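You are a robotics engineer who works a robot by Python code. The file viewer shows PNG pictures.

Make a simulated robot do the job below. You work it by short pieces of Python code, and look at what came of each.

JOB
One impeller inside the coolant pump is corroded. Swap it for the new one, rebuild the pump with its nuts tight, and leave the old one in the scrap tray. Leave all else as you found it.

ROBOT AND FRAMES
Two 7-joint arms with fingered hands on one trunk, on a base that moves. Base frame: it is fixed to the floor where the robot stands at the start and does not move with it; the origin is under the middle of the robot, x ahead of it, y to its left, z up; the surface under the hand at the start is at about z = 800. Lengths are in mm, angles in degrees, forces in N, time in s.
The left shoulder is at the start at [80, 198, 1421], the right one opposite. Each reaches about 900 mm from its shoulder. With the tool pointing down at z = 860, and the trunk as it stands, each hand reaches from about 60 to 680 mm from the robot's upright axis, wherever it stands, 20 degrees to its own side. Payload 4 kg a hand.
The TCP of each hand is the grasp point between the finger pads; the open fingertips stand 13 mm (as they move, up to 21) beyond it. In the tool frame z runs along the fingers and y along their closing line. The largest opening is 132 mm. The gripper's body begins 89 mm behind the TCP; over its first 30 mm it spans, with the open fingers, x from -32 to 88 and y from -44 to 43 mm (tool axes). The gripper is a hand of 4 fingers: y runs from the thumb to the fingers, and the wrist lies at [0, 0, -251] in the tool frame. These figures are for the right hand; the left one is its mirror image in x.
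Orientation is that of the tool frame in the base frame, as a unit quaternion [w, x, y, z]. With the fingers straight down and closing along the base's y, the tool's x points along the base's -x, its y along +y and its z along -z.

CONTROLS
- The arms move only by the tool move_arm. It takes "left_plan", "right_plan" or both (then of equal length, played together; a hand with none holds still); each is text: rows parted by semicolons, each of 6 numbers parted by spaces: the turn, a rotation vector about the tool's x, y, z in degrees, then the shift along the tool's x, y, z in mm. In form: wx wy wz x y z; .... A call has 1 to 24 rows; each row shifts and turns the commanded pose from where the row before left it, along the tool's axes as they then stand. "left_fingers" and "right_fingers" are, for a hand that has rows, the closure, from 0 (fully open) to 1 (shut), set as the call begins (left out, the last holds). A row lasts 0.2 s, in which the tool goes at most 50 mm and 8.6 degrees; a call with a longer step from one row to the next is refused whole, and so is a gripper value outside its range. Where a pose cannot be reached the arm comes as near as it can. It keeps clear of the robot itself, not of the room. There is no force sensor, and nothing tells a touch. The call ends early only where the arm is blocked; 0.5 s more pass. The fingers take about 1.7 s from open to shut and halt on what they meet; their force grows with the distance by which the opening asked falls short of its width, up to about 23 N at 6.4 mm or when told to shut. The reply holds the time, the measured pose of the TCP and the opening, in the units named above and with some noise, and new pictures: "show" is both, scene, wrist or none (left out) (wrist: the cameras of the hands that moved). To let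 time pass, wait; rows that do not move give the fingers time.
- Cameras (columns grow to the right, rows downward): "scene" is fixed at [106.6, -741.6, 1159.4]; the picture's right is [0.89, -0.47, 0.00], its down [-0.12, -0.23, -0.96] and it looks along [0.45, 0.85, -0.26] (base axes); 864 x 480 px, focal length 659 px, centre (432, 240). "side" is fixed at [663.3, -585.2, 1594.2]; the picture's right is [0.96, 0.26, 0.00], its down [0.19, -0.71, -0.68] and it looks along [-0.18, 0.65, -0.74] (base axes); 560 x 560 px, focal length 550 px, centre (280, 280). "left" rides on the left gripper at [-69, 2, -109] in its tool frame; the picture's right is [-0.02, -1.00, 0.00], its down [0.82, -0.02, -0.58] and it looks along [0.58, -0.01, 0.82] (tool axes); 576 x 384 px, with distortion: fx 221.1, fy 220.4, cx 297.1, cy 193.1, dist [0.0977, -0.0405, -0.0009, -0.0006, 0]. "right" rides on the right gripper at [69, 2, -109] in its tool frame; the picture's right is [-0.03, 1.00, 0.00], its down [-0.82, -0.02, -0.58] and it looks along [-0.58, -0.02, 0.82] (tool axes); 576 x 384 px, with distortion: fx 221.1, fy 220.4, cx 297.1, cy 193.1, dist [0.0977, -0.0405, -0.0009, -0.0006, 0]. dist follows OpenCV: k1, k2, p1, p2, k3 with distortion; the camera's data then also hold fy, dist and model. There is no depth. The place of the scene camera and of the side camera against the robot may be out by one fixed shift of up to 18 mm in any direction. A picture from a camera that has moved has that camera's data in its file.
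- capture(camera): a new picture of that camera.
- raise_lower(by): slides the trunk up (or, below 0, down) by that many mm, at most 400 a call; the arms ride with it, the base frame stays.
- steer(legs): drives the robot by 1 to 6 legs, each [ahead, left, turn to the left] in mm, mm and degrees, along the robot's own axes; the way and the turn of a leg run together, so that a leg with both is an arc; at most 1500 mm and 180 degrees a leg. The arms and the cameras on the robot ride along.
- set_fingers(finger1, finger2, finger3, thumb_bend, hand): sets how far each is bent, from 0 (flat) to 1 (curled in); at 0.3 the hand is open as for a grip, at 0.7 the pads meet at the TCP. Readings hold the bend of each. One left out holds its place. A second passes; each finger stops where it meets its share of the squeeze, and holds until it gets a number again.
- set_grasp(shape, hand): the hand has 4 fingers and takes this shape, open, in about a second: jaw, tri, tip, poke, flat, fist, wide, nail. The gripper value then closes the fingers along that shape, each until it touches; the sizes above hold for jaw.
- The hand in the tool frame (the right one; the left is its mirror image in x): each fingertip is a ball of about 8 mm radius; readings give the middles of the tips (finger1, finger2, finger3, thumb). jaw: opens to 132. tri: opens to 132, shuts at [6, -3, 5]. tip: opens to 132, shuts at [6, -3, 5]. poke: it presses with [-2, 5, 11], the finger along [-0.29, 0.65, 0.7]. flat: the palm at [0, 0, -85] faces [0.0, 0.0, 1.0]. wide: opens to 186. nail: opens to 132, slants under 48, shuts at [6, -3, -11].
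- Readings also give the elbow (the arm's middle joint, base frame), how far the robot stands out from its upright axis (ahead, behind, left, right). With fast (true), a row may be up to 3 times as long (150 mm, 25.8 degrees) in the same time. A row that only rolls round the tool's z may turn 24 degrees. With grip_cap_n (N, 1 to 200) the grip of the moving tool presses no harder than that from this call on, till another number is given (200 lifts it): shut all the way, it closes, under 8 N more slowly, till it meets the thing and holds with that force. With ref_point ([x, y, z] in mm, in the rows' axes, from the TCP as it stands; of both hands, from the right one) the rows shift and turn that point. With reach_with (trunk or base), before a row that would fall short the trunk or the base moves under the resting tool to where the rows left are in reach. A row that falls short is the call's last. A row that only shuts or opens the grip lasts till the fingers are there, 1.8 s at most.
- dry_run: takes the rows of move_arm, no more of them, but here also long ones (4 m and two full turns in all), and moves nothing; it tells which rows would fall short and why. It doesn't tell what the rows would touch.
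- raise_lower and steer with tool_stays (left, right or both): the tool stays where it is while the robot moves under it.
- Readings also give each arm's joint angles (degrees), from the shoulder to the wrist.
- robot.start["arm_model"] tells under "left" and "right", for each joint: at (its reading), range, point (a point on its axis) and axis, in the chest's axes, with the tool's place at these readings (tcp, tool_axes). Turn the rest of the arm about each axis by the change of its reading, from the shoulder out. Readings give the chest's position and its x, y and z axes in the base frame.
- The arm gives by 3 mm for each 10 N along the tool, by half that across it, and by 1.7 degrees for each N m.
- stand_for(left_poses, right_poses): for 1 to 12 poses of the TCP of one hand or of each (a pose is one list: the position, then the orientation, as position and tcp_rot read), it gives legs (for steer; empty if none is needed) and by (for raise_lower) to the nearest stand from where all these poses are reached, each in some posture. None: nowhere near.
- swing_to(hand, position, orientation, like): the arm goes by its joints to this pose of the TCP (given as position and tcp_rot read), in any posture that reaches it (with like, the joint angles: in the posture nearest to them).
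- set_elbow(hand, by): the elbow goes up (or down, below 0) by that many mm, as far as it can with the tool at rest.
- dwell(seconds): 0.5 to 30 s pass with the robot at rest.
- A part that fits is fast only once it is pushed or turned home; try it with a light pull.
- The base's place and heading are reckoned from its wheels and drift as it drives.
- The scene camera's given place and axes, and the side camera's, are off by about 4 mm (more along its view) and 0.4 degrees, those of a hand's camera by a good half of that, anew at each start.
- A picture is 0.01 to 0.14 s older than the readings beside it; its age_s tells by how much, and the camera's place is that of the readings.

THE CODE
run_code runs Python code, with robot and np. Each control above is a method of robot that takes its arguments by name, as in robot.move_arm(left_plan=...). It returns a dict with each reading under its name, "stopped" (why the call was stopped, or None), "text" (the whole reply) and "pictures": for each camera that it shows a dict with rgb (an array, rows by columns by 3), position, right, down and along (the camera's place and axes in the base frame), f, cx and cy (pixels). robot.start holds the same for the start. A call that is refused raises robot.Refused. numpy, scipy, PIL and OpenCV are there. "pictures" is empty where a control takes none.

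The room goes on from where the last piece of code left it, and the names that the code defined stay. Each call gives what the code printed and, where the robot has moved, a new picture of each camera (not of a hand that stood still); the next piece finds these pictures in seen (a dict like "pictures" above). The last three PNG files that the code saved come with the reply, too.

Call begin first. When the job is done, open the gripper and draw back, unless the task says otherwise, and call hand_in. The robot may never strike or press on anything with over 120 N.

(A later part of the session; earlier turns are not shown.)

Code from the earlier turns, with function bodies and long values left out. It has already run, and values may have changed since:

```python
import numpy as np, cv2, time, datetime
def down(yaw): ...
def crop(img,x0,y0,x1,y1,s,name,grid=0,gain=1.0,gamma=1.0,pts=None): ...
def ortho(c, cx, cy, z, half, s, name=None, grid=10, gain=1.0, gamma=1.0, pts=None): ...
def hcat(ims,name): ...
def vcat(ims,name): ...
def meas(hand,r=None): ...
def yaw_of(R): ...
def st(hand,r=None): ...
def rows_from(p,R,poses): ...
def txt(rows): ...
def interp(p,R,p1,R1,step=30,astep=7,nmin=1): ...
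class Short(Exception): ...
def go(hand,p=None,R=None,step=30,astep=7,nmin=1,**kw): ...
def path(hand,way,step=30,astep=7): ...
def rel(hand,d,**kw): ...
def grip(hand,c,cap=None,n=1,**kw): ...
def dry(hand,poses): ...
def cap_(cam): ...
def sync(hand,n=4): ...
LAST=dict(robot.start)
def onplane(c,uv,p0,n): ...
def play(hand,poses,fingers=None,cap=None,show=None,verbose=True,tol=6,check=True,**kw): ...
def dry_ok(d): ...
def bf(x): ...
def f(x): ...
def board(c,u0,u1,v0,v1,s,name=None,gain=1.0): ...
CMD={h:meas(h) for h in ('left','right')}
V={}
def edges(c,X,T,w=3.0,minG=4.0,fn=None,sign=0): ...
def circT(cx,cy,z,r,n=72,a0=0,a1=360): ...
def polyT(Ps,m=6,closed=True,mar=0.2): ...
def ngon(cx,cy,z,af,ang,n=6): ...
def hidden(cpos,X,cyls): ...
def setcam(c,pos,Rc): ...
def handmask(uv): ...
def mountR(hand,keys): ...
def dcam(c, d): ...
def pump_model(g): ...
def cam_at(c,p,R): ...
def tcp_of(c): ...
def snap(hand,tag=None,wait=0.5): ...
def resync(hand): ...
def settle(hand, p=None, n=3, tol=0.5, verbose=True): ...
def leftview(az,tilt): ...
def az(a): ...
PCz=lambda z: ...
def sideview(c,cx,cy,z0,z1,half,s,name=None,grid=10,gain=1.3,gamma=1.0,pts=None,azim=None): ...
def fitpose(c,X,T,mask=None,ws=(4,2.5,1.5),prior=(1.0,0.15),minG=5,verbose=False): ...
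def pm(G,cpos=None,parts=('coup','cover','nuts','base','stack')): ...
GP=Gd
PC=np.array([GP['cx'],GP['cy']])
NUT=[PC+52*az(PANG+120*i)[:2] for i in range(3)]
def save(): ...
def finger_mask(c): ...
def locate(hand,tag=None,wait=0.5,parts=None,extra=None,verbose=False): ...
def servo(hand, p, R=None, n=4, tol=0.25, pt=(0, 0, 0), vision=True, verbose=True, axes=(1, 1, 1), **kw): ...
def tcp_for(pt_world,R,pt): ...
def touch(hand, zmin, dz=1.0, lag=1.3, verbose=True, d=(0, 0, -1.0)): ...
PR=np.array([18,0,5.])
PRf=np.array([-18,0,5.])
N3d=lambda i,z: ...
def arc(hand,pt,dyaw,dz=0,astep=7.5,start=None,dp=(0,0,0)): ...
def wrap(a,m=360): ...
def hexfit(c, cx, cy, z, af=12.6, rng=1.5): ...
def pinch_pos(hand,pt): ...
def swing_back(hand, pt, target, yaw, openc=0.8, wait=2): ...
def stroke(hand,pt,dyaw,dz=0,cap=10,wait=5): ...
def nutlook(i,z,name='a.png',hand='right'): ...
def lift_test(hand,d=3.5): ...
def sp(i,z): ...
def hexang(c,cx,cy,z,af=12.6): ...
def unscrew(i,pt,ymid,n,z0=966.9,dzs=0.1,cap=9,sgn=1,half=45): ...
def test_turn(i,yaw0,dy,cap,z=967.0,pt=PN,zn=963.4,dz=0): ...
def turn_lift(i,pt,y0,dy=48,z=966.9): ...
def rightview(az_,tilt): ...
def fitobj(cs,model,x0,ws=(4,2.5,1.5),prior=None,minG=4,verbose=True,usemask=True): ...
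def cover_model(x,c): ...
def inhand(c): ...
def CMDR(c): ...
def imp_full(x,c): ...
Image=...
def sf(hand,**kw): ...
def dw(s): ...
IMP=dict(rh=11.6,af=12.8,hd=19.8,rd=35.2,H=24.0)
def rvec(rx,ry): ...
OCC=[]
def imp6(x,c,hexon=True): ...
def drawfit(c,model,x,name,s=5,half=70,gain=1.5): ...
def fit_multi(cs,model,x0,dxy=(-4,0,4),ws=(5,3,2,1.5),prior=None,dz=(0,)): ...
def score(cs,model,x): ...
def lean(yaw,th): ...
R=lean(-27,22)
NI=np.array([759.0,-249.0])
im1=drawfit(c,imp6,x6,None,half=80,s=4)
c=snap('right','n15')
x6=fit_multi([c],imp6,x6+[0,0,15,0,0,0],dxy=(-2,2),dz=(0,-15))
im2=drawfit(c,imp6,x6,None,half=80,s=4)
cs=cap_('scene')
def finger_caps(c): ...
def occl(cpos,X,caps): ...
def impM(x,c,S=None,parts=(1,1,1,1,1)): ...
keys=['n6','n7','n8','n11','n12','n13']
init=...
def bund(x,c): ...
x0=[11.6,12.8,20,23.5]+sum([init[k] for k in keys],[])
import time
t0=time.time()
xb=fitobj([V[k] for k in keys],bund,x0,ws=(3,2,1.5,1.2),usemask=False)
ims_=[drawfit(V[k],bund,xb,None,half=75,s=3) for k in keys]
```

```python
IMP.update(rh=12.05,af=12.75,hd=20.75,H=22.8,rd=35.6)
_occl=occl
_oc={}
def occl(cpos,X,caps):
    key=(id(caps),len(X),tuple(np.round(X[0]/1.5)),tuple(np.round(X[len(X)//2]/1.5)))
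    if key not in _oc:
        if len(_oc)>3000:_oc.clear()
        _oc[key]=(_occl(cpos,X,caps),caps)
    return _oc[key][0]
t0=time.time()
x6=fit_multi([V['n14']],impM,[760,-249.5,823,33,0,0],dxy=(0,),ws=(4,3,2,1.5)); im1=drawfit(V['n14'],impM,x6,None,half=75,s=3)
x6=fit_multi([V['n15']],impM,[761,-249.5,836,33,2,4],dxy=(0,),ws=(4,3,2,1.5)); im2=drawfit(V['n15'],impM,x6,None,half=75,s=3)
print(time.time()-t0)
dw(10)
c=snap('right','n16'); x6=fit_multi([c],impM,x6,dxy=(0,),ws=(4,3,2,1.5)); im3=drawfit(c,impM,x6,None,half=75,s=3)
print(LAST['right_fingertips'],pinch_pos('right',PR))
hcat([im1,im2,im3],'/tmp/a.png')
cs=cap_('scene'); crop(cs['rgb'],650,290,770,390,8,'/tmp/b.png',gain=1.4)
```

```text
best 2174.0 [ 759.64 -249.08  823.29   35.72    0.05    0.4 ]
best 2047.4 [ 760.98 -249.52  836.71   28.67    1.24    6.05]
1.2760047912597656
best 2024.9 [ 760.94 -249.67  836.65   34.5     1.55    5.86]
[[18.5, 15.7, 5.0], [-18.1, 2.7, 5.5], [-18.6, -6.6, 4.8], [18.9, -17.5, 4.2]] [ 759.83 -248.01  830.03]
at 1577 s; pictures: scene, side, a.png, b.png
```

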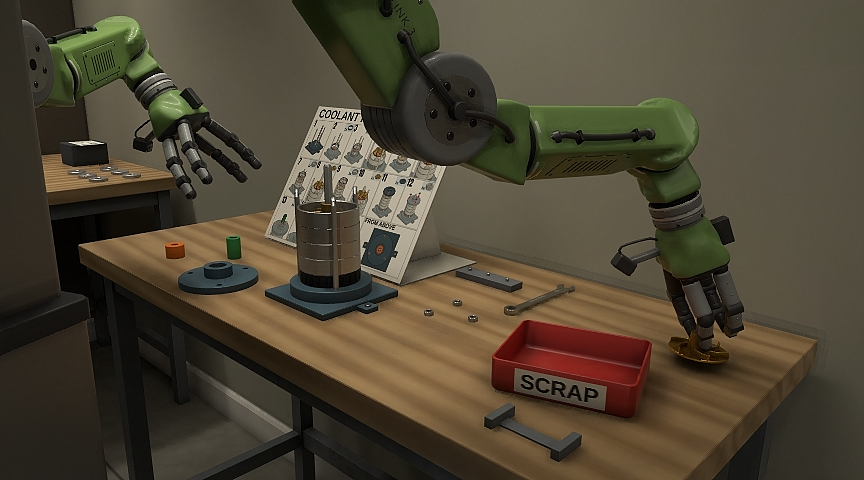

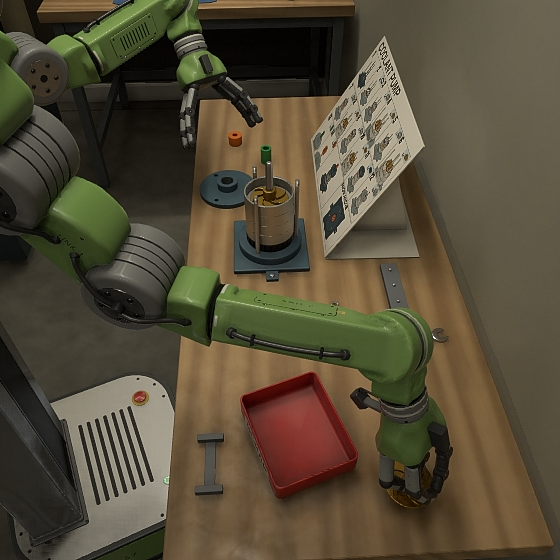

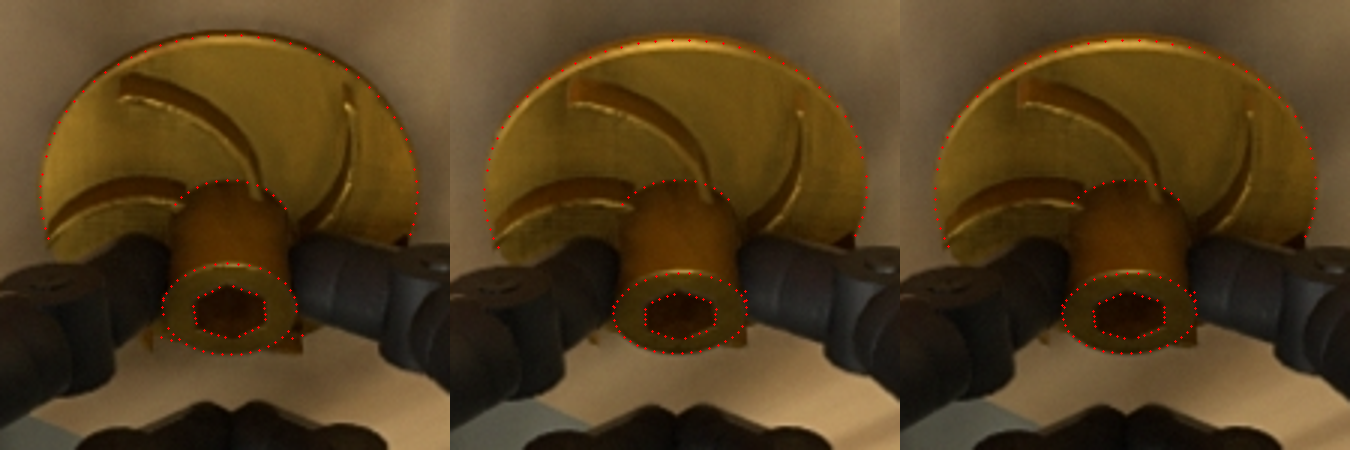

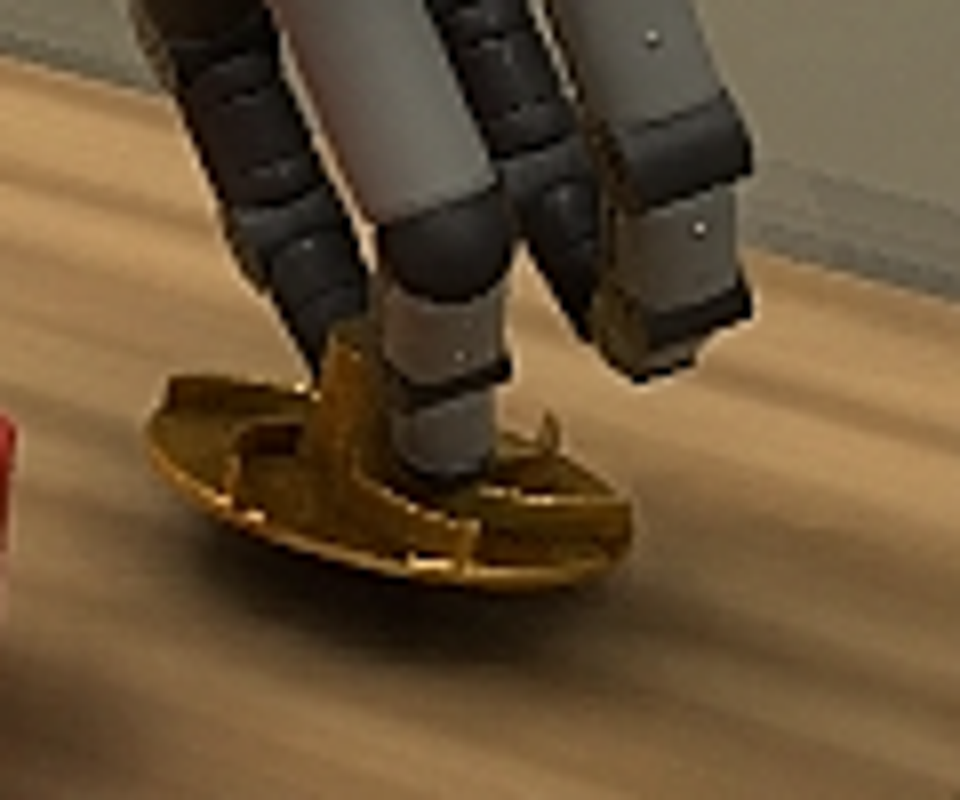

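```python
rel('right',[0,0,-8],step=4); rel('right',[0,0,-6.5],step=2)
c=snap('right','n17'); x6=fit_multi([c],impM,x6-[0,0,13,0,1,5],dxy=(0,),ws=(4,3,2,1.5))
grip('right',0.72,n=4)
c=snap('right','n18'); x6=fit_multi([c],impM,x6,dxy=(0,),ws=(4,3,2,1.5))
rel('right',[0,0,30],step=8)
c=snap('right','n19'); x6=fit_multi([c],impM,x6,dxy=(0,),ws=(4,3,2,1.5)); XNEW=x6.copy()
rel('right',[0,0,90])
go('right',[720,-330,1000],R,fingers=0.3)
cs=cap_('side')
ortho(cs,560,50,800,420,1.3,'/tmp/a.png',grid=50,gain=1.3)
```

```text
right t=1578.4 p [ 773.  -254.6  835.6] yaw -27.4 z-ax [0.331, -0.174, -0.927] err [0.8  1.13 0.22] [-0.07  0.07 -0.47] open 13.5 q [37, 12, 12, 63, 145, 81, 99] 
right t=1579.6 p [ 773.2 -254.6  827.4] yaw -27.3 z-ax [0.332, -0.174, -0.927] err [ 1.    1.13 -1.48] [-0.09  0.07 -0.36] open 13.5 q [37, 13, 11, 62, 146, 79, 100] 
best 2058.3 [ 760.88 -249.84  822.62   35.16   -0.07    1.65]
right t=1582.1 p [ 772.9 -254.6  827.4] yaw -27.3 z-ax [0.33, -0.173, -0.928] err [ 0.7   1.13 -1.48] [-0.06  0.18 -0.36] open 37.6 q [37, 13, 11, 62, 146, 79, 100] 
best 2630.8 [ 760.12 -250.05  821.8    36.1     0.02    0.21]
right t=1583.8 p [ 773.3 -254.   857.4] yaw -27.3 z-ax [0.332, -0.174, -0.927] err [ 1.1   1.73 -1.48] [-0.09  0.07 -0.36] open 38.0 q [37, 10, 15, 66, 144, 86, 96] 
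best 3239.7 [ 760.61 -249.74  821.39   35.98    0.08   -0.24]
right t=1585.5 p [ 772.8 -254.8  946.7] yaw -27.4 z-ax [0.331, -0.174, -0.927] err [ 0.6   0.93 -2.18] [-0.07  0.07 -0.47] open 38.0 q [37, 6, 25, 75, 136, 105, 86] 
right t=1586.7 p [ 719.3 -328.8  997.3] yaw -27.3 z-ax [0.333, -0.168, -0.928] err [-0.7  1.2 -2.7] [ 0.24 -0.01 -0.29] open 88.7 q [48, -5, 35, 86, 134, 116, 69]
at 1587 s; pictures: scene, right, side, a.png
```

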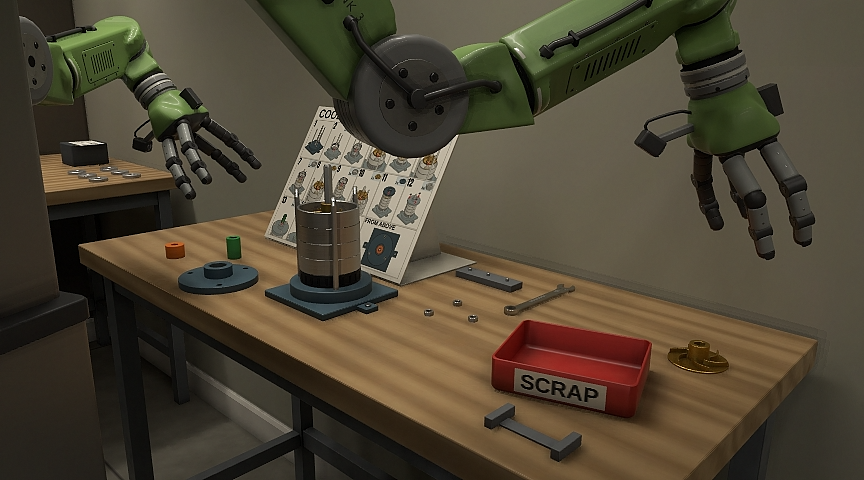

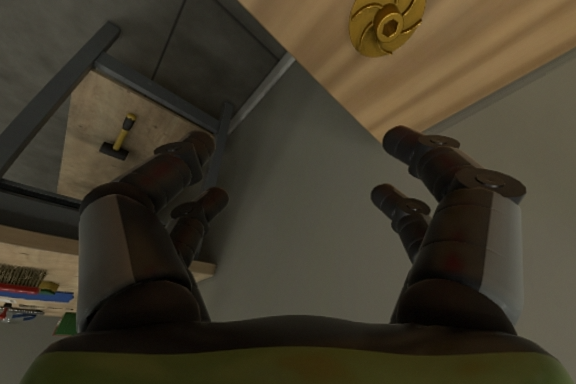

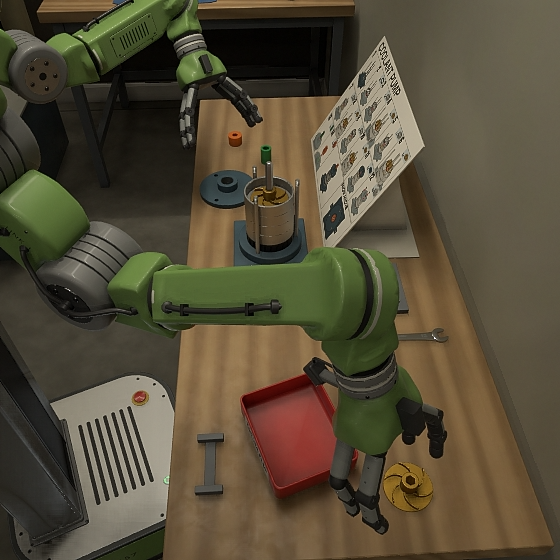

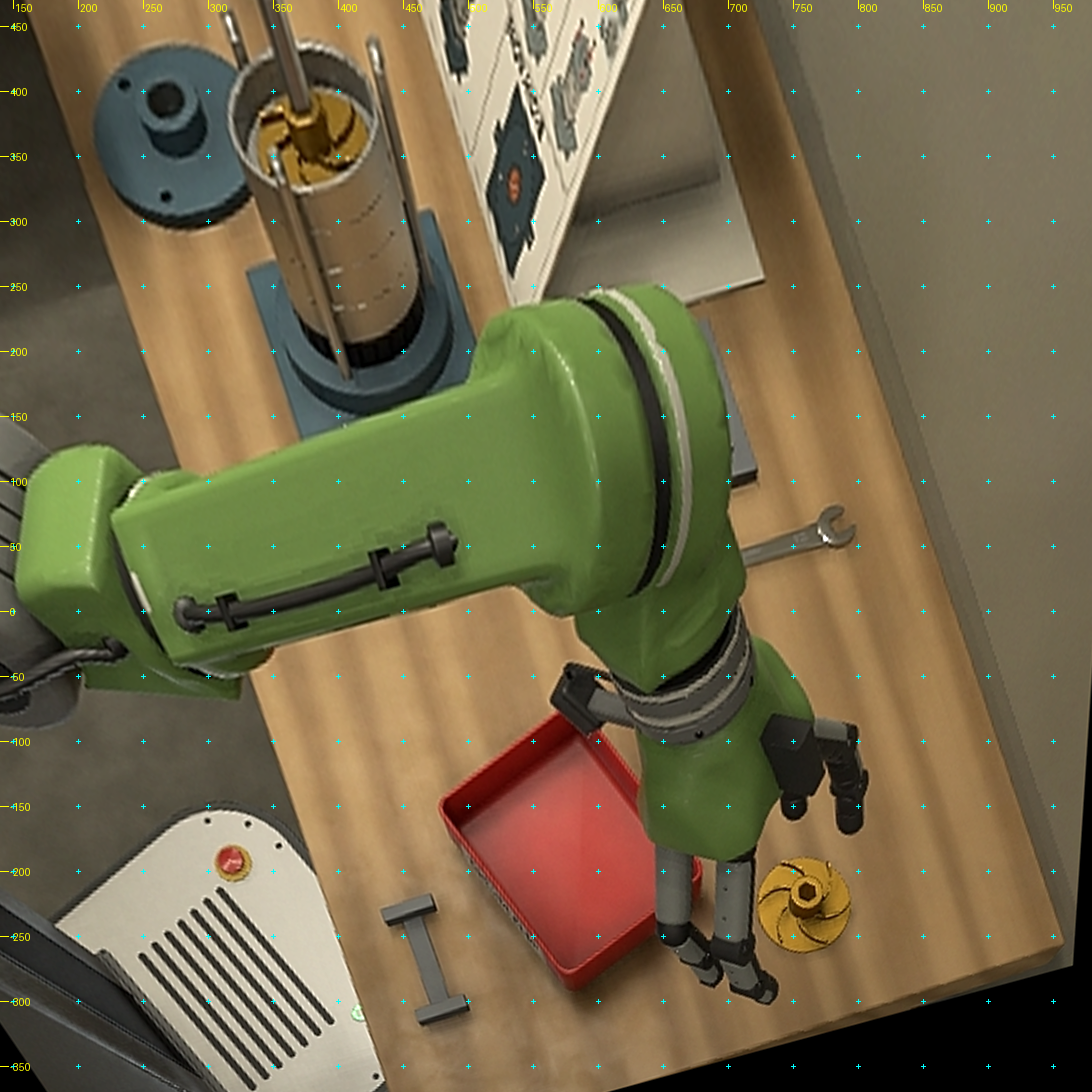

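```python
from scipy.optimize import fsolve
from functools import lru_cache
@lru_cache(None)
def fing2d(y,z):
    def fw(v):
        a,ph=v; A=[a,a-ph,a-1.65*ph]; P=[np.array([35.,-85.])]
        for L,an in zip((42,35.3,24.3),A): P.append(P[-1]+L*np.array([np.sin(an),np.cos(an)]))
        return P
    from scipy.optimize import least_squares as lsq
    s=lsq(lambda v:fw(v)[-1]-[y,z],[0.5,0.5],bounds=([-1,0],[2,2]))
    return fw(s.x)
def hand_spheres(hand,near=(24,5),far=(101,-10)):
    m=1 if hand=='right' else -1; S=[];lab=[]
    for nm,x,(y,z) in(('near',18*m,near),('far',-18*m,far)):
        P=fing2d(float(y),float(z))
        for s in(1,-1):
            for k,(r0,r1) in enumerate(((11,10.5),(10.5,9.5),(9.5,8))):
                for t in np.linspace(0,1,6):
                    q=P[k]+(P[k+1]-P[k])*t; S.append([x,s*q[0],q[1],r0+(r1-r0)*t]); lab.append(f'{nm}{k}')
    for x in np.linspace(-31,31,9):
        for y in np.linspace(-40,40,11):
            for z in (-89,-100,-115,-135):
                if z==-89 or abs(x)>30 or abs(y)>39: S.append([x,y,z,4]); lab.append('palm')
    for z in(-117,-130,-143):
        for y in(-15,0,15): S.append([-47*m,y,z,9]); lab.append('box')
    for y in(-12,0,12): S.append([76*m,y,-115,15]); lab.append('cam')
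    for x in(40,50,60): S.append([x*m,0,-122,10]); lab.append('bracket')
    for z in(-160,-190,-220,-250): S.append([0,0,z,48]); lab.append('wrist')
    return np.array(S),np.array(lab)
def sd_cyl(X,cx,cy,r,z0,z1,rin=None):
    d=np.hypot(X[:,0]-cx,X[:,1]-cy); a=d-r if rin is None else np.maximum(d-r,rin-d)
    b=np.maximum(z0-X[:,2],X[:,2]-z1)
    return np.where((a<0)&(b<0),np.maximum(a,b),np.hypot(np.maximum(a,0),np.maximum(b,0)))
def sd_box(X,c,ang,hx,hy,z0,z1):
    d=X[:,:2]-c; u=d@az(ang)[:2]; v=d@az(ang+90)[:2]
    q=np.c_[abs(u)-hx,abs(v)-hy,np.maximum(z0-X[:,2],X[:,2]-z1)]
    return np.linalg.norm(np.maximum(q,0),axis=1)+np.minimum(q.max(1),0)
def sd_board(X):
    o=np.array([552,177,800.]); e=np.r_[az(107)[:2],0]; nb=np.r_[az(17)[:2],0]; up=nb*0.5+np.array([0,0,0.866]); n=np.cross(e,up)
    d=X-o; q=np.c_[abs(d@e-205)-205,abs(d@up-152)-152,abs(d@n)-3]
    return np.linalg.norm(np.maximum(q,0),axis=1)+np.minimum(q.max(1),0)
TOBJ={'cover':(292.2,333.6,64,830),'sleeve':(345.5,465,12.5,841),'coup':(249.8,521.3,17,825),'new':(760.6,-249.8,36,824),
      'n0':(534,42.5,8,807),'n1':(591.8,58.8,8,807),'n2':(579.5,-5.8,8,807)}
def obstacles(X,ztop,skip=()):
    D={'table':X[:,2]-800.2,'shaft':sd_cyl(X,*PC,7,800,1009),'board':sd_board(X),
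       'plate':sd_box(X,np.array(PC),18,75,100,800,812),'ring':sd_cyl(X,*PC,64,800,828),
       'stack':np.minimum(sd_cyl(X,*PC,46.6,800,ztop,rin=43.3),sd_cyl(X,*PC,46.6,800,ztop-17)),
       'tray':sd_box(X,np.array([585,-203.]),39,68,84,800,846),'rack':sd_box(X,np.array([693,129.]),108,65,16,800,822),
       'spanner':sd_box(X,np.array([716,15.]),17,90,14,800,812),'rest':sd_box(X,np.array([475,-290.]),108,50,22,800,820)}
    for i in range(3): D[f'rod{i}']=sd_cyl(X,*NUT[i][:2],4,800,969.5)
    for k,(x,y,r,z) in TOBJ.items(): D[k]=sd_cyl(X,x,y,r,800,z)
    return {k:v for k,v in D.items() if k not in skip}
def clear(hand,p,Rm,near=(24,5),far=(101,-10),ztop=None,skip=(),top=4):
    S,lab=hand_spheres(hand,near,far); X=S[:,:3]@Rm.T+p
    D=obstacles(X,ztop or GP['ztop'],skip); o=[]
    for k,v in D.items():
        d=v-S[:,3]; i=d.argmin(); o.append((round(float(d[i]),1),k,str(lab[i])))
    return sorted(o)[:top]
for zt,zb in((945.3,941.5),(921.3,917.5),(897.3,893.5),(873.3,869.5)):
    print('stack top',zt)
    for yaw,th,pt in((18,0,PR),(18,-10,PR),(18,-17,PR),(18,-22,PR),(78,20,PRf),(78,24,PRf),(98,22,PRf)):
        Rm=lean(yaw,th); kw=dict(near=(24,5),far=(101,-10)) if pt is PR else dict(far=(24,5),near=(101,-10))
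        print(' ',yaw,th,clear('right',tcp_for([*PC,zb],Rm,pt),Rm,ztop=zt,**kw))
```

```text
stack top 945.3
  18 0 [(2.6, 'stack', 'near2'), (9.0, 'shaft', 'near2'), (12.3, 'rod1', 'near1'), (12.4, 'rod2', 'near1')]
  18 -10 [(2.4, 'stack', 'near2'), (9.0, 'shaft', 'near2'), (15.8, 'rod1', 'near1'), (15.9, 'rod2', 'near1')]
  18 -17 [(2.0, 'stack', 'near2'), (9.0, 'shaft', 'near2'), (17.8, 'rod1', 'near2'), (17.9, 'rod2', 'near2')]
  18 -22 [(1.6, 'stack', 'near2'), (9.0, 'shaft', 'near2'), (18.9, 'rod1', 'near2'), (19.0, 'rod2', 'near2')]
  78 20 [(1.8, 'stack', 'far2'), (9.0, 'shaft', 'far2'), (18.5, 'rod0', 'far2'), (18.6, 'rod1', 'far2')]
  78 24 [(1.4, 'stack', 'far2'), (9.0, 'shaft', 'far2'), (19.3, 'rod0', 'far2'), (19.4, 'rod1', 'far2')]
  98 22 [(1.6, 'stack', 'far2'), (5.3, 'rod0', 'far1'), (9.0, 'shaft', 'far2'), (29.0, 'rod1', 'far2')]
stack top 921.3
  18 0 [(-1.5, 'shaft', 'palm'), (2.6, 'stack', 'near2'), (11.9, 'rod1', 'near1'), (12.0, 'rod2', 'near1')]
  18 -10 [(-0.7, 'shaft', 'palm'), (2.4, 'stack', 'near2'), (15.8, 'rod1', 'near1'), (15.9, 'rod2', 'near1')]
  18 -17 [(2.0, 'stack', 'near2'), (4.3, 'shaft', 'palm'), (17.8, 'rod1', 'near2'), (17.9, 'rod2', 'near2')]
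  18 -22 [(1.6, 'stack', 'near2'), (9.0, 'shaft', 'near2'), (18.9, 'rod1', 'near2'), (19.0, 'rod2', 'near2')]
  78 20 [(1.8, 'stack', 'far2'), (9.0, 'shaft', 'palm'), (18.5, 'rod0', 'far2'), (18.6, 'rod1', 'far2')]
  78 24 [(1.4, 'stack', 'far2'), (9.0, 'shaft', 'far2'), (19.3, 'rod0', 'far2'), (19.4, 'rod1', 'far2')]
  98 22 [(1.6, 'stack', 'far2'), (5.3, 'rod0', 'far1'), (9.0, 'shaft', 'far2'), (16.7, 'rod2', 'near0')]
stack top 897.3
  18 0 [(-8.5, 'shaft', 'palm'), (2.6, 'stack', 'near2'), (11.2, 'rod1', 'near0'), (11.4, 'rod2', 'near0')]
  18 -10 [(-7.5, 'shaft', 'palm'), (2.4, 'stack', 'near2'), (5.5, 'rod0', 'palm'), (15.8, 'rod1', 'near1')]
  18 -17 [(1.4, 'rod0', 'palm'), (2.0, 'stack', 'near2'), (4.1, 'shaft', 'palm'), (17.8, 'rod1', 'near2')]
  18 -22 [(-0.6, 'rod0', 'palm'), (1.6, 'stack', 'near2'), (2.6, 'shaft', 'cam'), (18.9, 'rod1', 'near2')]
  78 20 [(-0.5, 'rod2', 'palm'), (1.8, 'stack', 'far2'), (2.7, 'shaft', 'box'), (18.5, 'rod0', 'far2')]
  78 24 [(-1.4, 'rod2', 'palm'), (1.4, 'stack', 'far2'), (8.9, 'shaft', 'box'), (19.3, 'rod0', 'far2')]
  98 22 [(0.4, 'rod2', 'palm'), (1.6, 'stack', 'far2'), (5.3, 'rod0', 'far1'), (5.5, 'shaft', 'box')]
stack top 873.3
  18 0 [(-20.2, 'shaft', 'wrist'), (-5.0, 'rod0', 'palm'), (2.6, 'stack', 'near2'), (5.9, 'rod1', 'palm')]
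  18 -10 [(-16.6, 'shaft', 'bracket'), (-5.3, 'rod0', 'palm'), (2.4, 'stack', 'near2'), (15.8, 'rod1', 'near1')]
  18 -17 [(-14.0, 'shaft', 'bracket'), (-7.9, 'rod0', 'palm'), (2.0, 'stack', 'near2'), (17.8, 'rod1', 'near2')]
  18 -22 [(-13.2, 'shaft', 'cam'), (-7.9, 'rod0', 'palm'), (1.6, 'stack', 'near2'), (18.9, 'rod1', 'near2')]
  78 20 [(-5.1, 'rod2', 'palm'), (-1.5, 'shaft', 'box'), (1.8, 'stack', 'far2'), (18.5, 'rod0', 'far2')]
  78 24 [(-5.3, 'rod2', 'palm'), (1.4, 'stack', 'far2'), (7.1, 'shaft', 'box'), (19.3, 'rod0', 'far2')]
  98 22 [(-4.4, 'rod2', 'palm'), (1.6, 'stack', 'far2'), (2.8, 'shaft', 'box'), (5.3, 'rod0', 'far1')]
at 1587 s; pictures: none, as the robot has not moved
```

```python
sf('right',finger1=0.55,thumb_bend=0.55,finger2=0.0,finger3=0.0)
go('right',[640,-60,1080],18)
go('right',tcp_for([*PC,1050],18,PR),18)
print(LAST['right_fingertips'],LAST['right_bend'])
servo('right',[*PC,1030],18,pt=PR,tol=0.6,n=2)
sf('right',finger1=0.6,thumb_bend=0.6)
go('right',tcp_for([*PC,965],18,PR),18,step=15)
servo('right',[*PC,960],18,pt=PR,tol=0.5,n=3)
print(LAST['right_fingertips'],LAST['right_bend'])
c=locate('right','i4a'); print(c['true'][0])
Image.fromarray(np.clip(c['rgb']*1.4,0,255).astype('uint8')).resize((1152,768),Image.BICUBIC).save('/tmp/a.png')
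cs=cap_('scene'); crop(cs['rgb'],240,100,420,280,5,'/tmp/b.png',gain=1.3)
```

```text
right t=1590.4 p [ 638.   -53.8 1080.4] yaw 17.6 z-ax [0.003, -0.008, -1.0] err [-2.   6.2  0.4] [-0.43 -0.18 -0.39] open 45.1 q [15, -12, 80, 46, 116, 151, 34] 
time: 1590.4
left_position: [306.4, 299.3, 983.6]
left_tcp_rot: [0.124, 0.878, -0.334, 0.318]
left_opening: 131.7
left_shape: jaw
left_bend: [0.29, 0.3, 0.3, 0.28]
left_fingertips: [[-17.9, 73.4, 5.3], [17.7, 73.8, 5.5], [18.1, -73.6, 4.4], [-18.8, -73.2, 6.5]]
left_joint angles: [20.8, -16.3, 50.1, 67.6, 91.9, -135.9, -130.9]
left_elbow: [33.7, 138.4, 1151.5]
right_position: [638.0, -53.8, 1080.4]
right_tcp_rot: [0.001, -0.153, 0.988, -0.004]
right_opening: 45.1
right_shape: fingers
right_bend: [0.55, 0.01, 0.01, 0.56]
right_fingertips: [[18.1, 32.6, 5.5], [-17.7, 103.5, -11.8], [-18.1, -103.1, -13.1], [18.1, -26.3, 2.6]]
right_joint angles: [15.1, -12.4, 80.5, 46.0, 116.5, 151.4, 33.7]
right_elbow: [369.4, -178.8, 1240.2]
right joints allow a turn about the tool's z of: [150.0, -210.0]
trunk travel left (down, up): [-831.0, 9.0]
robot x, y, heading: [60.7, -133.6, 39.4]
stands out: [561.0, 275.0, 393.0, 426.0]
chest position: [62.8, -126.8, 1433.2]
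chest axes: [[0.77, 0.638, -0.0023], [-0.638, 0.77, -0.0003], [0.0016, 0.0017, 1.0]]
Traceback (most recent call last):
  File "code98", line 3, in <module>
    go('right',[640,-60,1080],18)
    ~~^^^^^^^^^^^^^^^^^^^^^^^^^^^
Short: None
at 1590 s; pictures: scene, right, side
```

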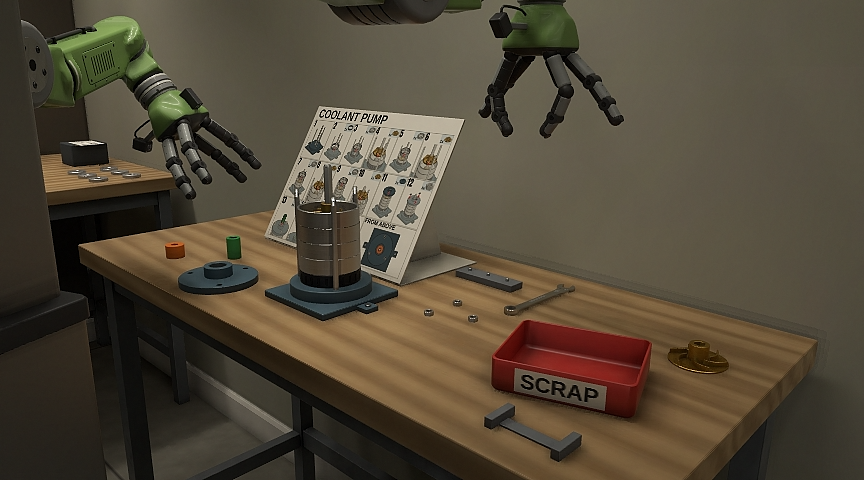

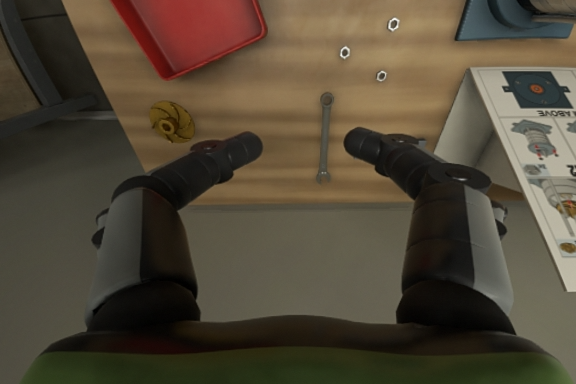

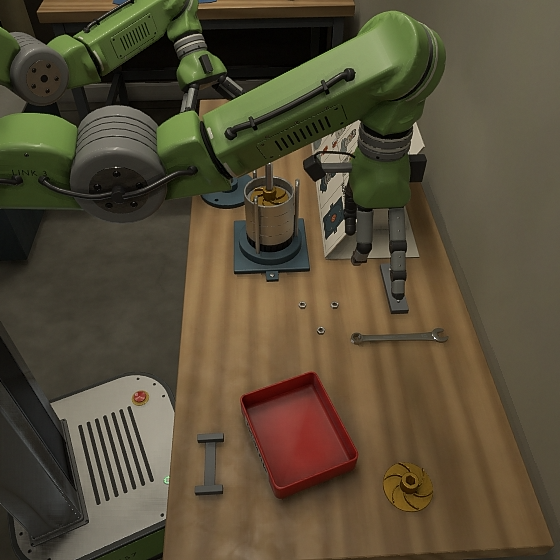

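```python
go('right',tcp_for([*PC,1050],18,PR),18,tol=12)
print(LAST['right_fingertips'],LAST['right_bend'])
servo('right',[*PC,1030],18,pt=PR,tol=0.6,n=2)
sf('right',finger1=0.6,thumb_bend=0.6); dw(1.5)
print(LAST['right_fingertips'],LAST['right_bend'])
dw(3)
print(LAST['right_fingertips'],LAST['right_bend'])
c=locate('right','i4a'); print(c['true'][0])
Image.fromarray(np.clip(c['rgb']*1.4,0,255).astype('uint8')).resize((1152,768),Image.BICUBIC).save('/tmp/a.png')
```

```text
right t=1593.8 p [ 455.5  191.4 1053.4] yaw 17.5 z-ax [0.0, -0.002, -1.0] err [ 3.12  4.73 -1.6 ] [-0.11 -0.02 -0.51] open 45.2 q [-24, 2, 62, 48, 121, 147, 77] 
[[18.1, 32.6, 5.5], [-17.6, 106.3, -15.7], [-18.1, -103.1, -13.1], [18.1, -26.3, 2.6]] [0.55, 0.0, 0.01, 0.56]
  servo 0 [ -4.45  -4.63 -19.67] [ 0.   -0.04  0.52]
  servo 1 [ 2.73 -0.02  1.85] [ 0.08 -0.06 -0.02]
  servo 2 [-1.21  0.09 -0.35] [0.   0.05 0.06]
[[18.7, 25.1, 5.1], [-17.6, 106.3, -15.7], [-18.1, -103.1, -13.1], [18.3, -19.6, 3.0]] [0.6, 0.0, 0.01, 0.61]
[[18.7, 25.1, 5.1], [-17.6, 106.3, -15.7], [-18.1, -103.1, -13.1], [18.3, -19.6, 3.0]] [0.6, 0.0, 0.01, 0.61]
[ 453.57  186.57 1035.41]
at 1603 s; pictures: scene, right, side, a.png
```

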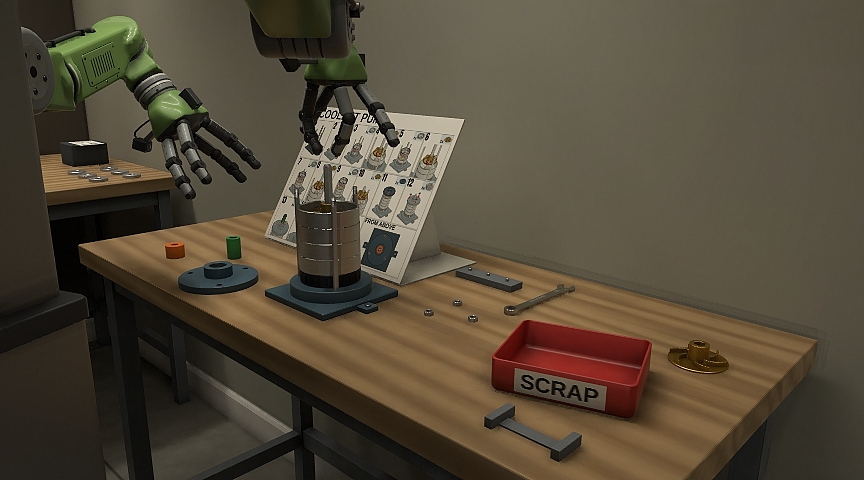

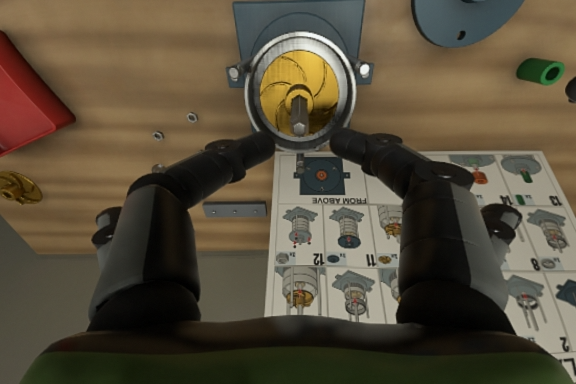

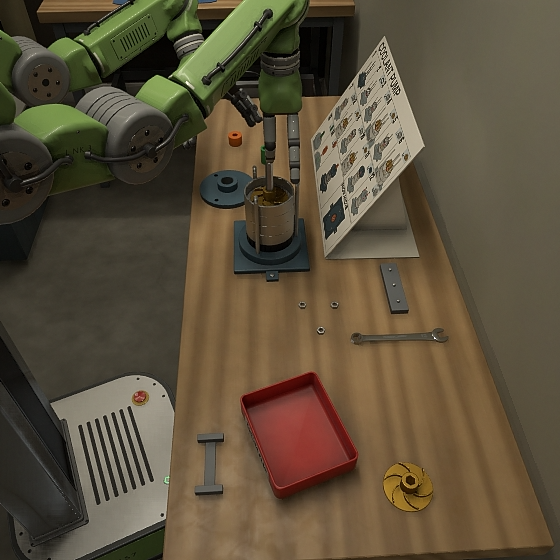

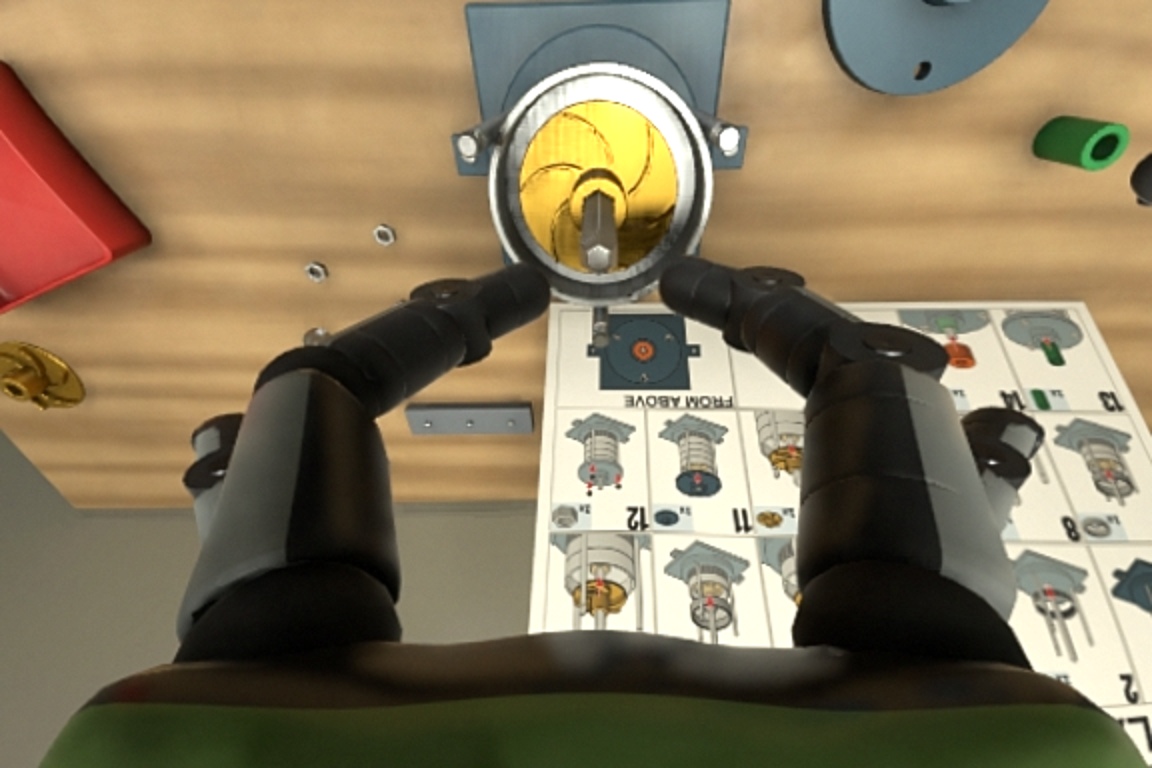

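```python
def tips(hand='right'): print(LAST[hand+'_fingertips'],LAST[hand+'_bend'])
sf('right',finger2=0.3,finger3=0.3); dw(2.5); tips()
sf('right',finger1=0.55,thumb_bend=0.55); dw(1.5); tips()
sf('right',finger1=0.6,thumb_bend=0.6); dw(1.5); tips()
rel('right',[0,0,3]); dw(1); tips()
rel('right',[0,0,-3]); dw(3); tips()
```

```text
[[18.7, 25.1, 5.1], [-17.5, 73.9, 5.0], [-18.3, -80.2, 2.5], [18.3, -25.4, 5.2]] [0.6, 0.3, 0.24, 0.6]
[[18.0, 32.4, 6.4], [-17.5, 73.9, 5.0], [-17.6, -74.1, 5.0], [17.7, -31.6, 5.0]] [0.55, 0.3, 0.3, 0.55]
[[17.3, 25.1, 5.5], [-17.5, 73.9, 5.0], [-17.6, -74.1, 5.0], [18.5, -24.1, 5.3]] [0.6, 0.3, 0.3, 0.6]
right t=1612.3 p [ 452.7  185.8 1037.9] yaw 17.9 z-ax [0.002, -0.002, -1.0] err [-0.89 -0.78 -0.45] [-0.1  -0.13 -0.05] open 33.6 q [-24, 0, 61, 50, 121, 146, 77] 
[[17.3, 25.1, 5.5], [-17.5, 73.9, 5.0], [-17.6, -74.1, 5.0], [18.5, -24.1, 5.3]] [0.6, 0.3, 0.3, 0.6]
right t=1613.8 p [ 454.1  187.1 1034.7] yaw 17.9 z-ax [0.001, -0.004, -1.0] err [ 0.51  0.52 -0.65] [-0.23 -0.04 -0.05] open 33.6 q [-24, 1, 60, 50, 122, 145, 78] 
[[17.3, 25.1, 5.5], [-17.5, 73.9, 5.0], [-17.6, -74.1, 5.0], [18.5, -24.1, 5.3]] [0.6, 0.3, 0.3, 0.6]
at 1617 s; pictures: scene, right, side
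```

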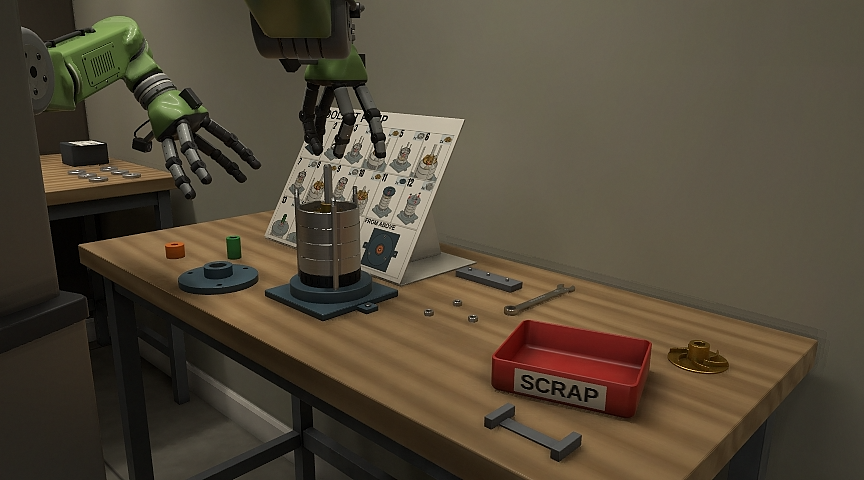

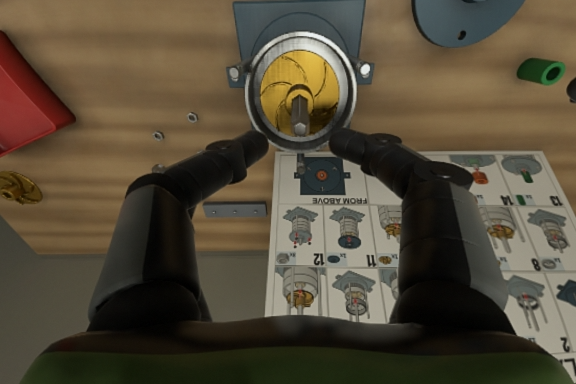

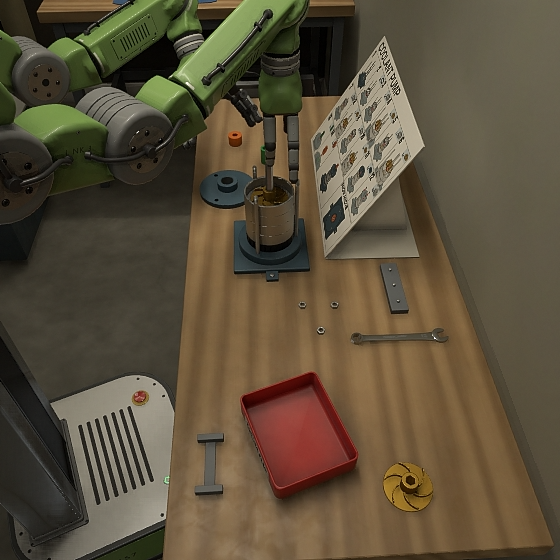

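```python
print(clear('right',tcp_for([*PC,941],18,PR),down(18),near=(25,5),far=(74,5)))
go('right',tcp_for([*PC,962],18,PR),18,step=12)
servo('right',[*PC,960],18,pt=PR,tol=0.5,n=3)
def truecam(c):
    c2=cam_at(c,*c['true']); c2['tcp_true']=c['true']; return c2
def occ_pump(ztop): return [(PC[0],PC[1],7.5,ztop+4,1009)]+[(NUT[i][0],NUT[i][1],4.5,830,969.5) for i in range(3)]
c=locate('right','i4b'); print(c['true'][0],tcp_of(c)[0],c['position'],truecam(c)['position'])
OCC=occ_pump(945.3)
def impP(x,c,zrim=None):
    X,T,v=impM(x,c,parts=(1,0,1,1,1))
    zr=zrim or GP['ztop']
    # hide what the housing rim hides
    cp=c['position']; t=(zr-X[:,2])/(cp[2]-X[:,2]); q=X+(cp-X)*t[:,None]
    v=v&((X[:,2]>zr)|(np.hypot(q[:,0]-PC[0],q[:,1]-PC[1])<41.5))
    return X,T,v
x4=fit_multi([truecam(c)],impP,[*PC,950,18,0,0],dxy=(0,),ws=(3,2,1.5))
drawfit(truecam(c),impP,x4,'/tmp/a.png',half=90,s=5,gain=1.1)
```

```text
[(1.6, 'stack', 'near2'), (10.0, 'shaft', 'near2'), (12.2, 'rod1', 'near1'), (12.3, 'rod2', 'near1')]
right t=1618.4 p [453.1 184.3 967.1] yaw 17.9 z-ax [0.001, -0.004, -1.0] err [ 0.72 -2.37  0.1 ] [-0.23 -0.04 -0.05] open 33.6 q [-24, 2, 47, 56, 131, 132, 87] 
  servo 0 [ 0.4   2.43 -2.41] [0.07 0.   0.03]
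  servo 1 [ 0.19 -0.57  0.33] [0.03 0.08 0.05]
  servo 2 [ 0.11  0.21 -0.06] [0.07 0.16 0.06]
[452.25 186.45 965.08] [452.25 186.45 965.08] [ 387.38  166.74 1075.37] [ 387.38  166.74 1075.37]
best 1986.1 [434.84 180.37 952.31  18.     0.8    1.13]
at 1622 s; pictures: scene, right, side, a.png
```

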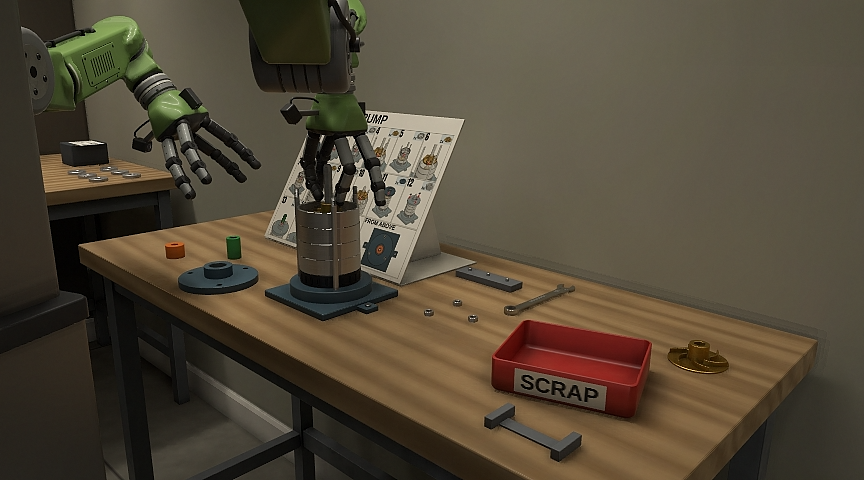

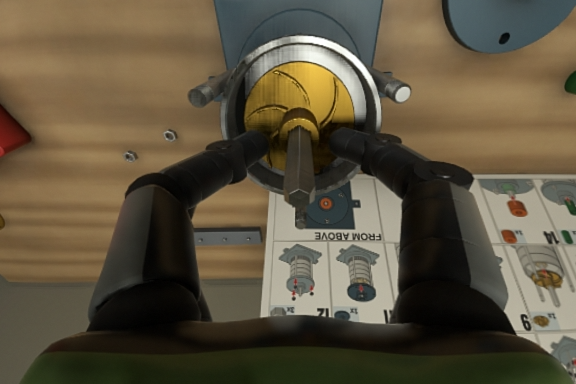

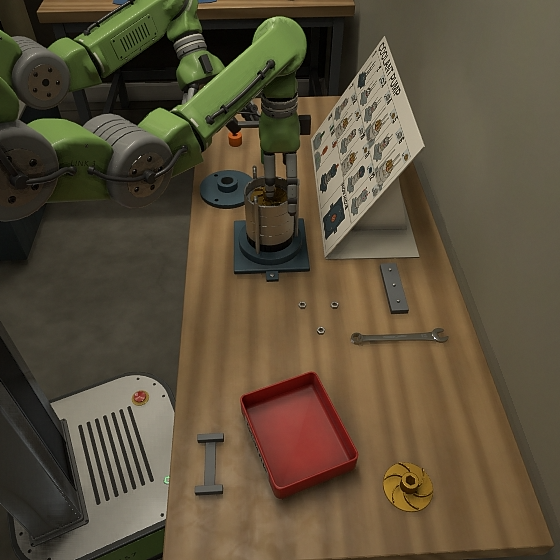

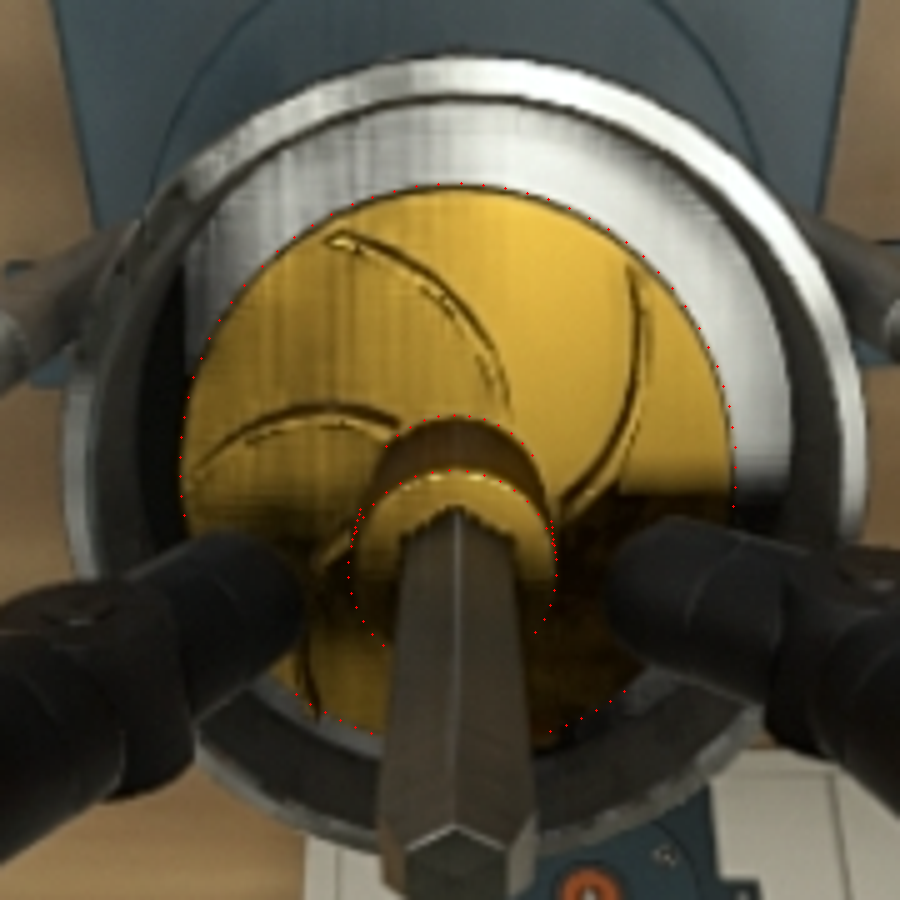

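```python
go('right',tcp_for([*PC,945],18,PR)+ (CMD['right'][0]-tcp_for([*PC,960],18,PR)),18,step=5)
servo('right',[*PC,941.5],18,pt=PR,tol=0.5,n=2); tips()
sf('right',finger1=0.72,thumb_bend=0.72); tips(); dw(2); tips()
c=locate('right','i4c'); print(c['true'][0])
x4=fit_multi([c],impP,[*PC,951,18,0,0],dxy=(0,),ws=(3,2,1.5)); im1=drawfit(c,impP,x4,None,half=90,s=4,gain=1.2)
rel('right',[0,0,12],step=3); dw(0.5); tips()
c=locate('right','i4d'); print(c['true'][0])
x4=fit_multi([c],impP,x4+[0,0,11,0,0,0],dxy=(0,),dz=(0,-11),ws=(3,2,1.5)); im2=drawfit(c,impP,x4,None,half=90,s=4,gain=1.2)
hcat([im1,im2],'/tmp/a.png')
cs=cap_('scene'); crop(cs['rgb'],270,140,390,260,7,'/tmp/b.png',gain=1.3)
```

```text
right t=1622.4 p [452.4 188.4 949.9] yaw 17.9 z-ax [0.0, -0.002, -1.0] err [ 0.13  1.94 -0.16] [-0.11 -0.02 -0.05] open 33.6 q [-24, 4, 43, 55, 134, 129, 90] 
  servo 0 [-0.38 -1.25 -3.98] [0.15 0.17 0.06]
  servo 1 [0.4  0.27 0.78] [0.12 0.04 0.05]
[[17.8, 23.7, 5.3], [-17.5, 73.9, 5.0], [-17.6, -74.1, 5.0], [17.8, -22.9, 4.3]] [0.6, 0.3, 0.3, 0.6]
[[18.4, 20.6, 6.9], [-17.5, 73.9, 5.0], [-17.6, -74.1, 5.0], [18.2, -19.5, 10.0]] [0.62, 0.3, 0.3, 0.68]
[[18.4, 20.6, 6.9], [-17.5, 73.9, 5.0], [-17.6, -74.1, 5.0], [18.2, -19.5, 10.0]] [0.62, 0.3, 0.3, 0.68]
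[452.78 185.64 948.61]
best 2091.9 [434.72 181.11 951.76  18.    -0.03   0.88]
right t=1629.1 p [451.8 186.  957.7] yaw 17.9 z-ax [0.002, -0.002, -1.0] err [-0.17 -0.4  -0.02] [-0.1  -0.13 -0.05] open 19.7 q [-24, 3, 45, 56, 133, 130, 89] 
[[17.6, 19.0, 7.8], [-17.5, 73.9, 5.0], [-17.6, -74.1, 5.0], [17.7, -16.2, 10.0]] [0.63, 0.3, 0.3, 0.7]
[451.7  185.62 957.69]
best 1780.4 [434.78 181.31 952.33  18.    -0.25   0.73]
at 1630 s; pictures: scene, right, side, a.png, b.png
```

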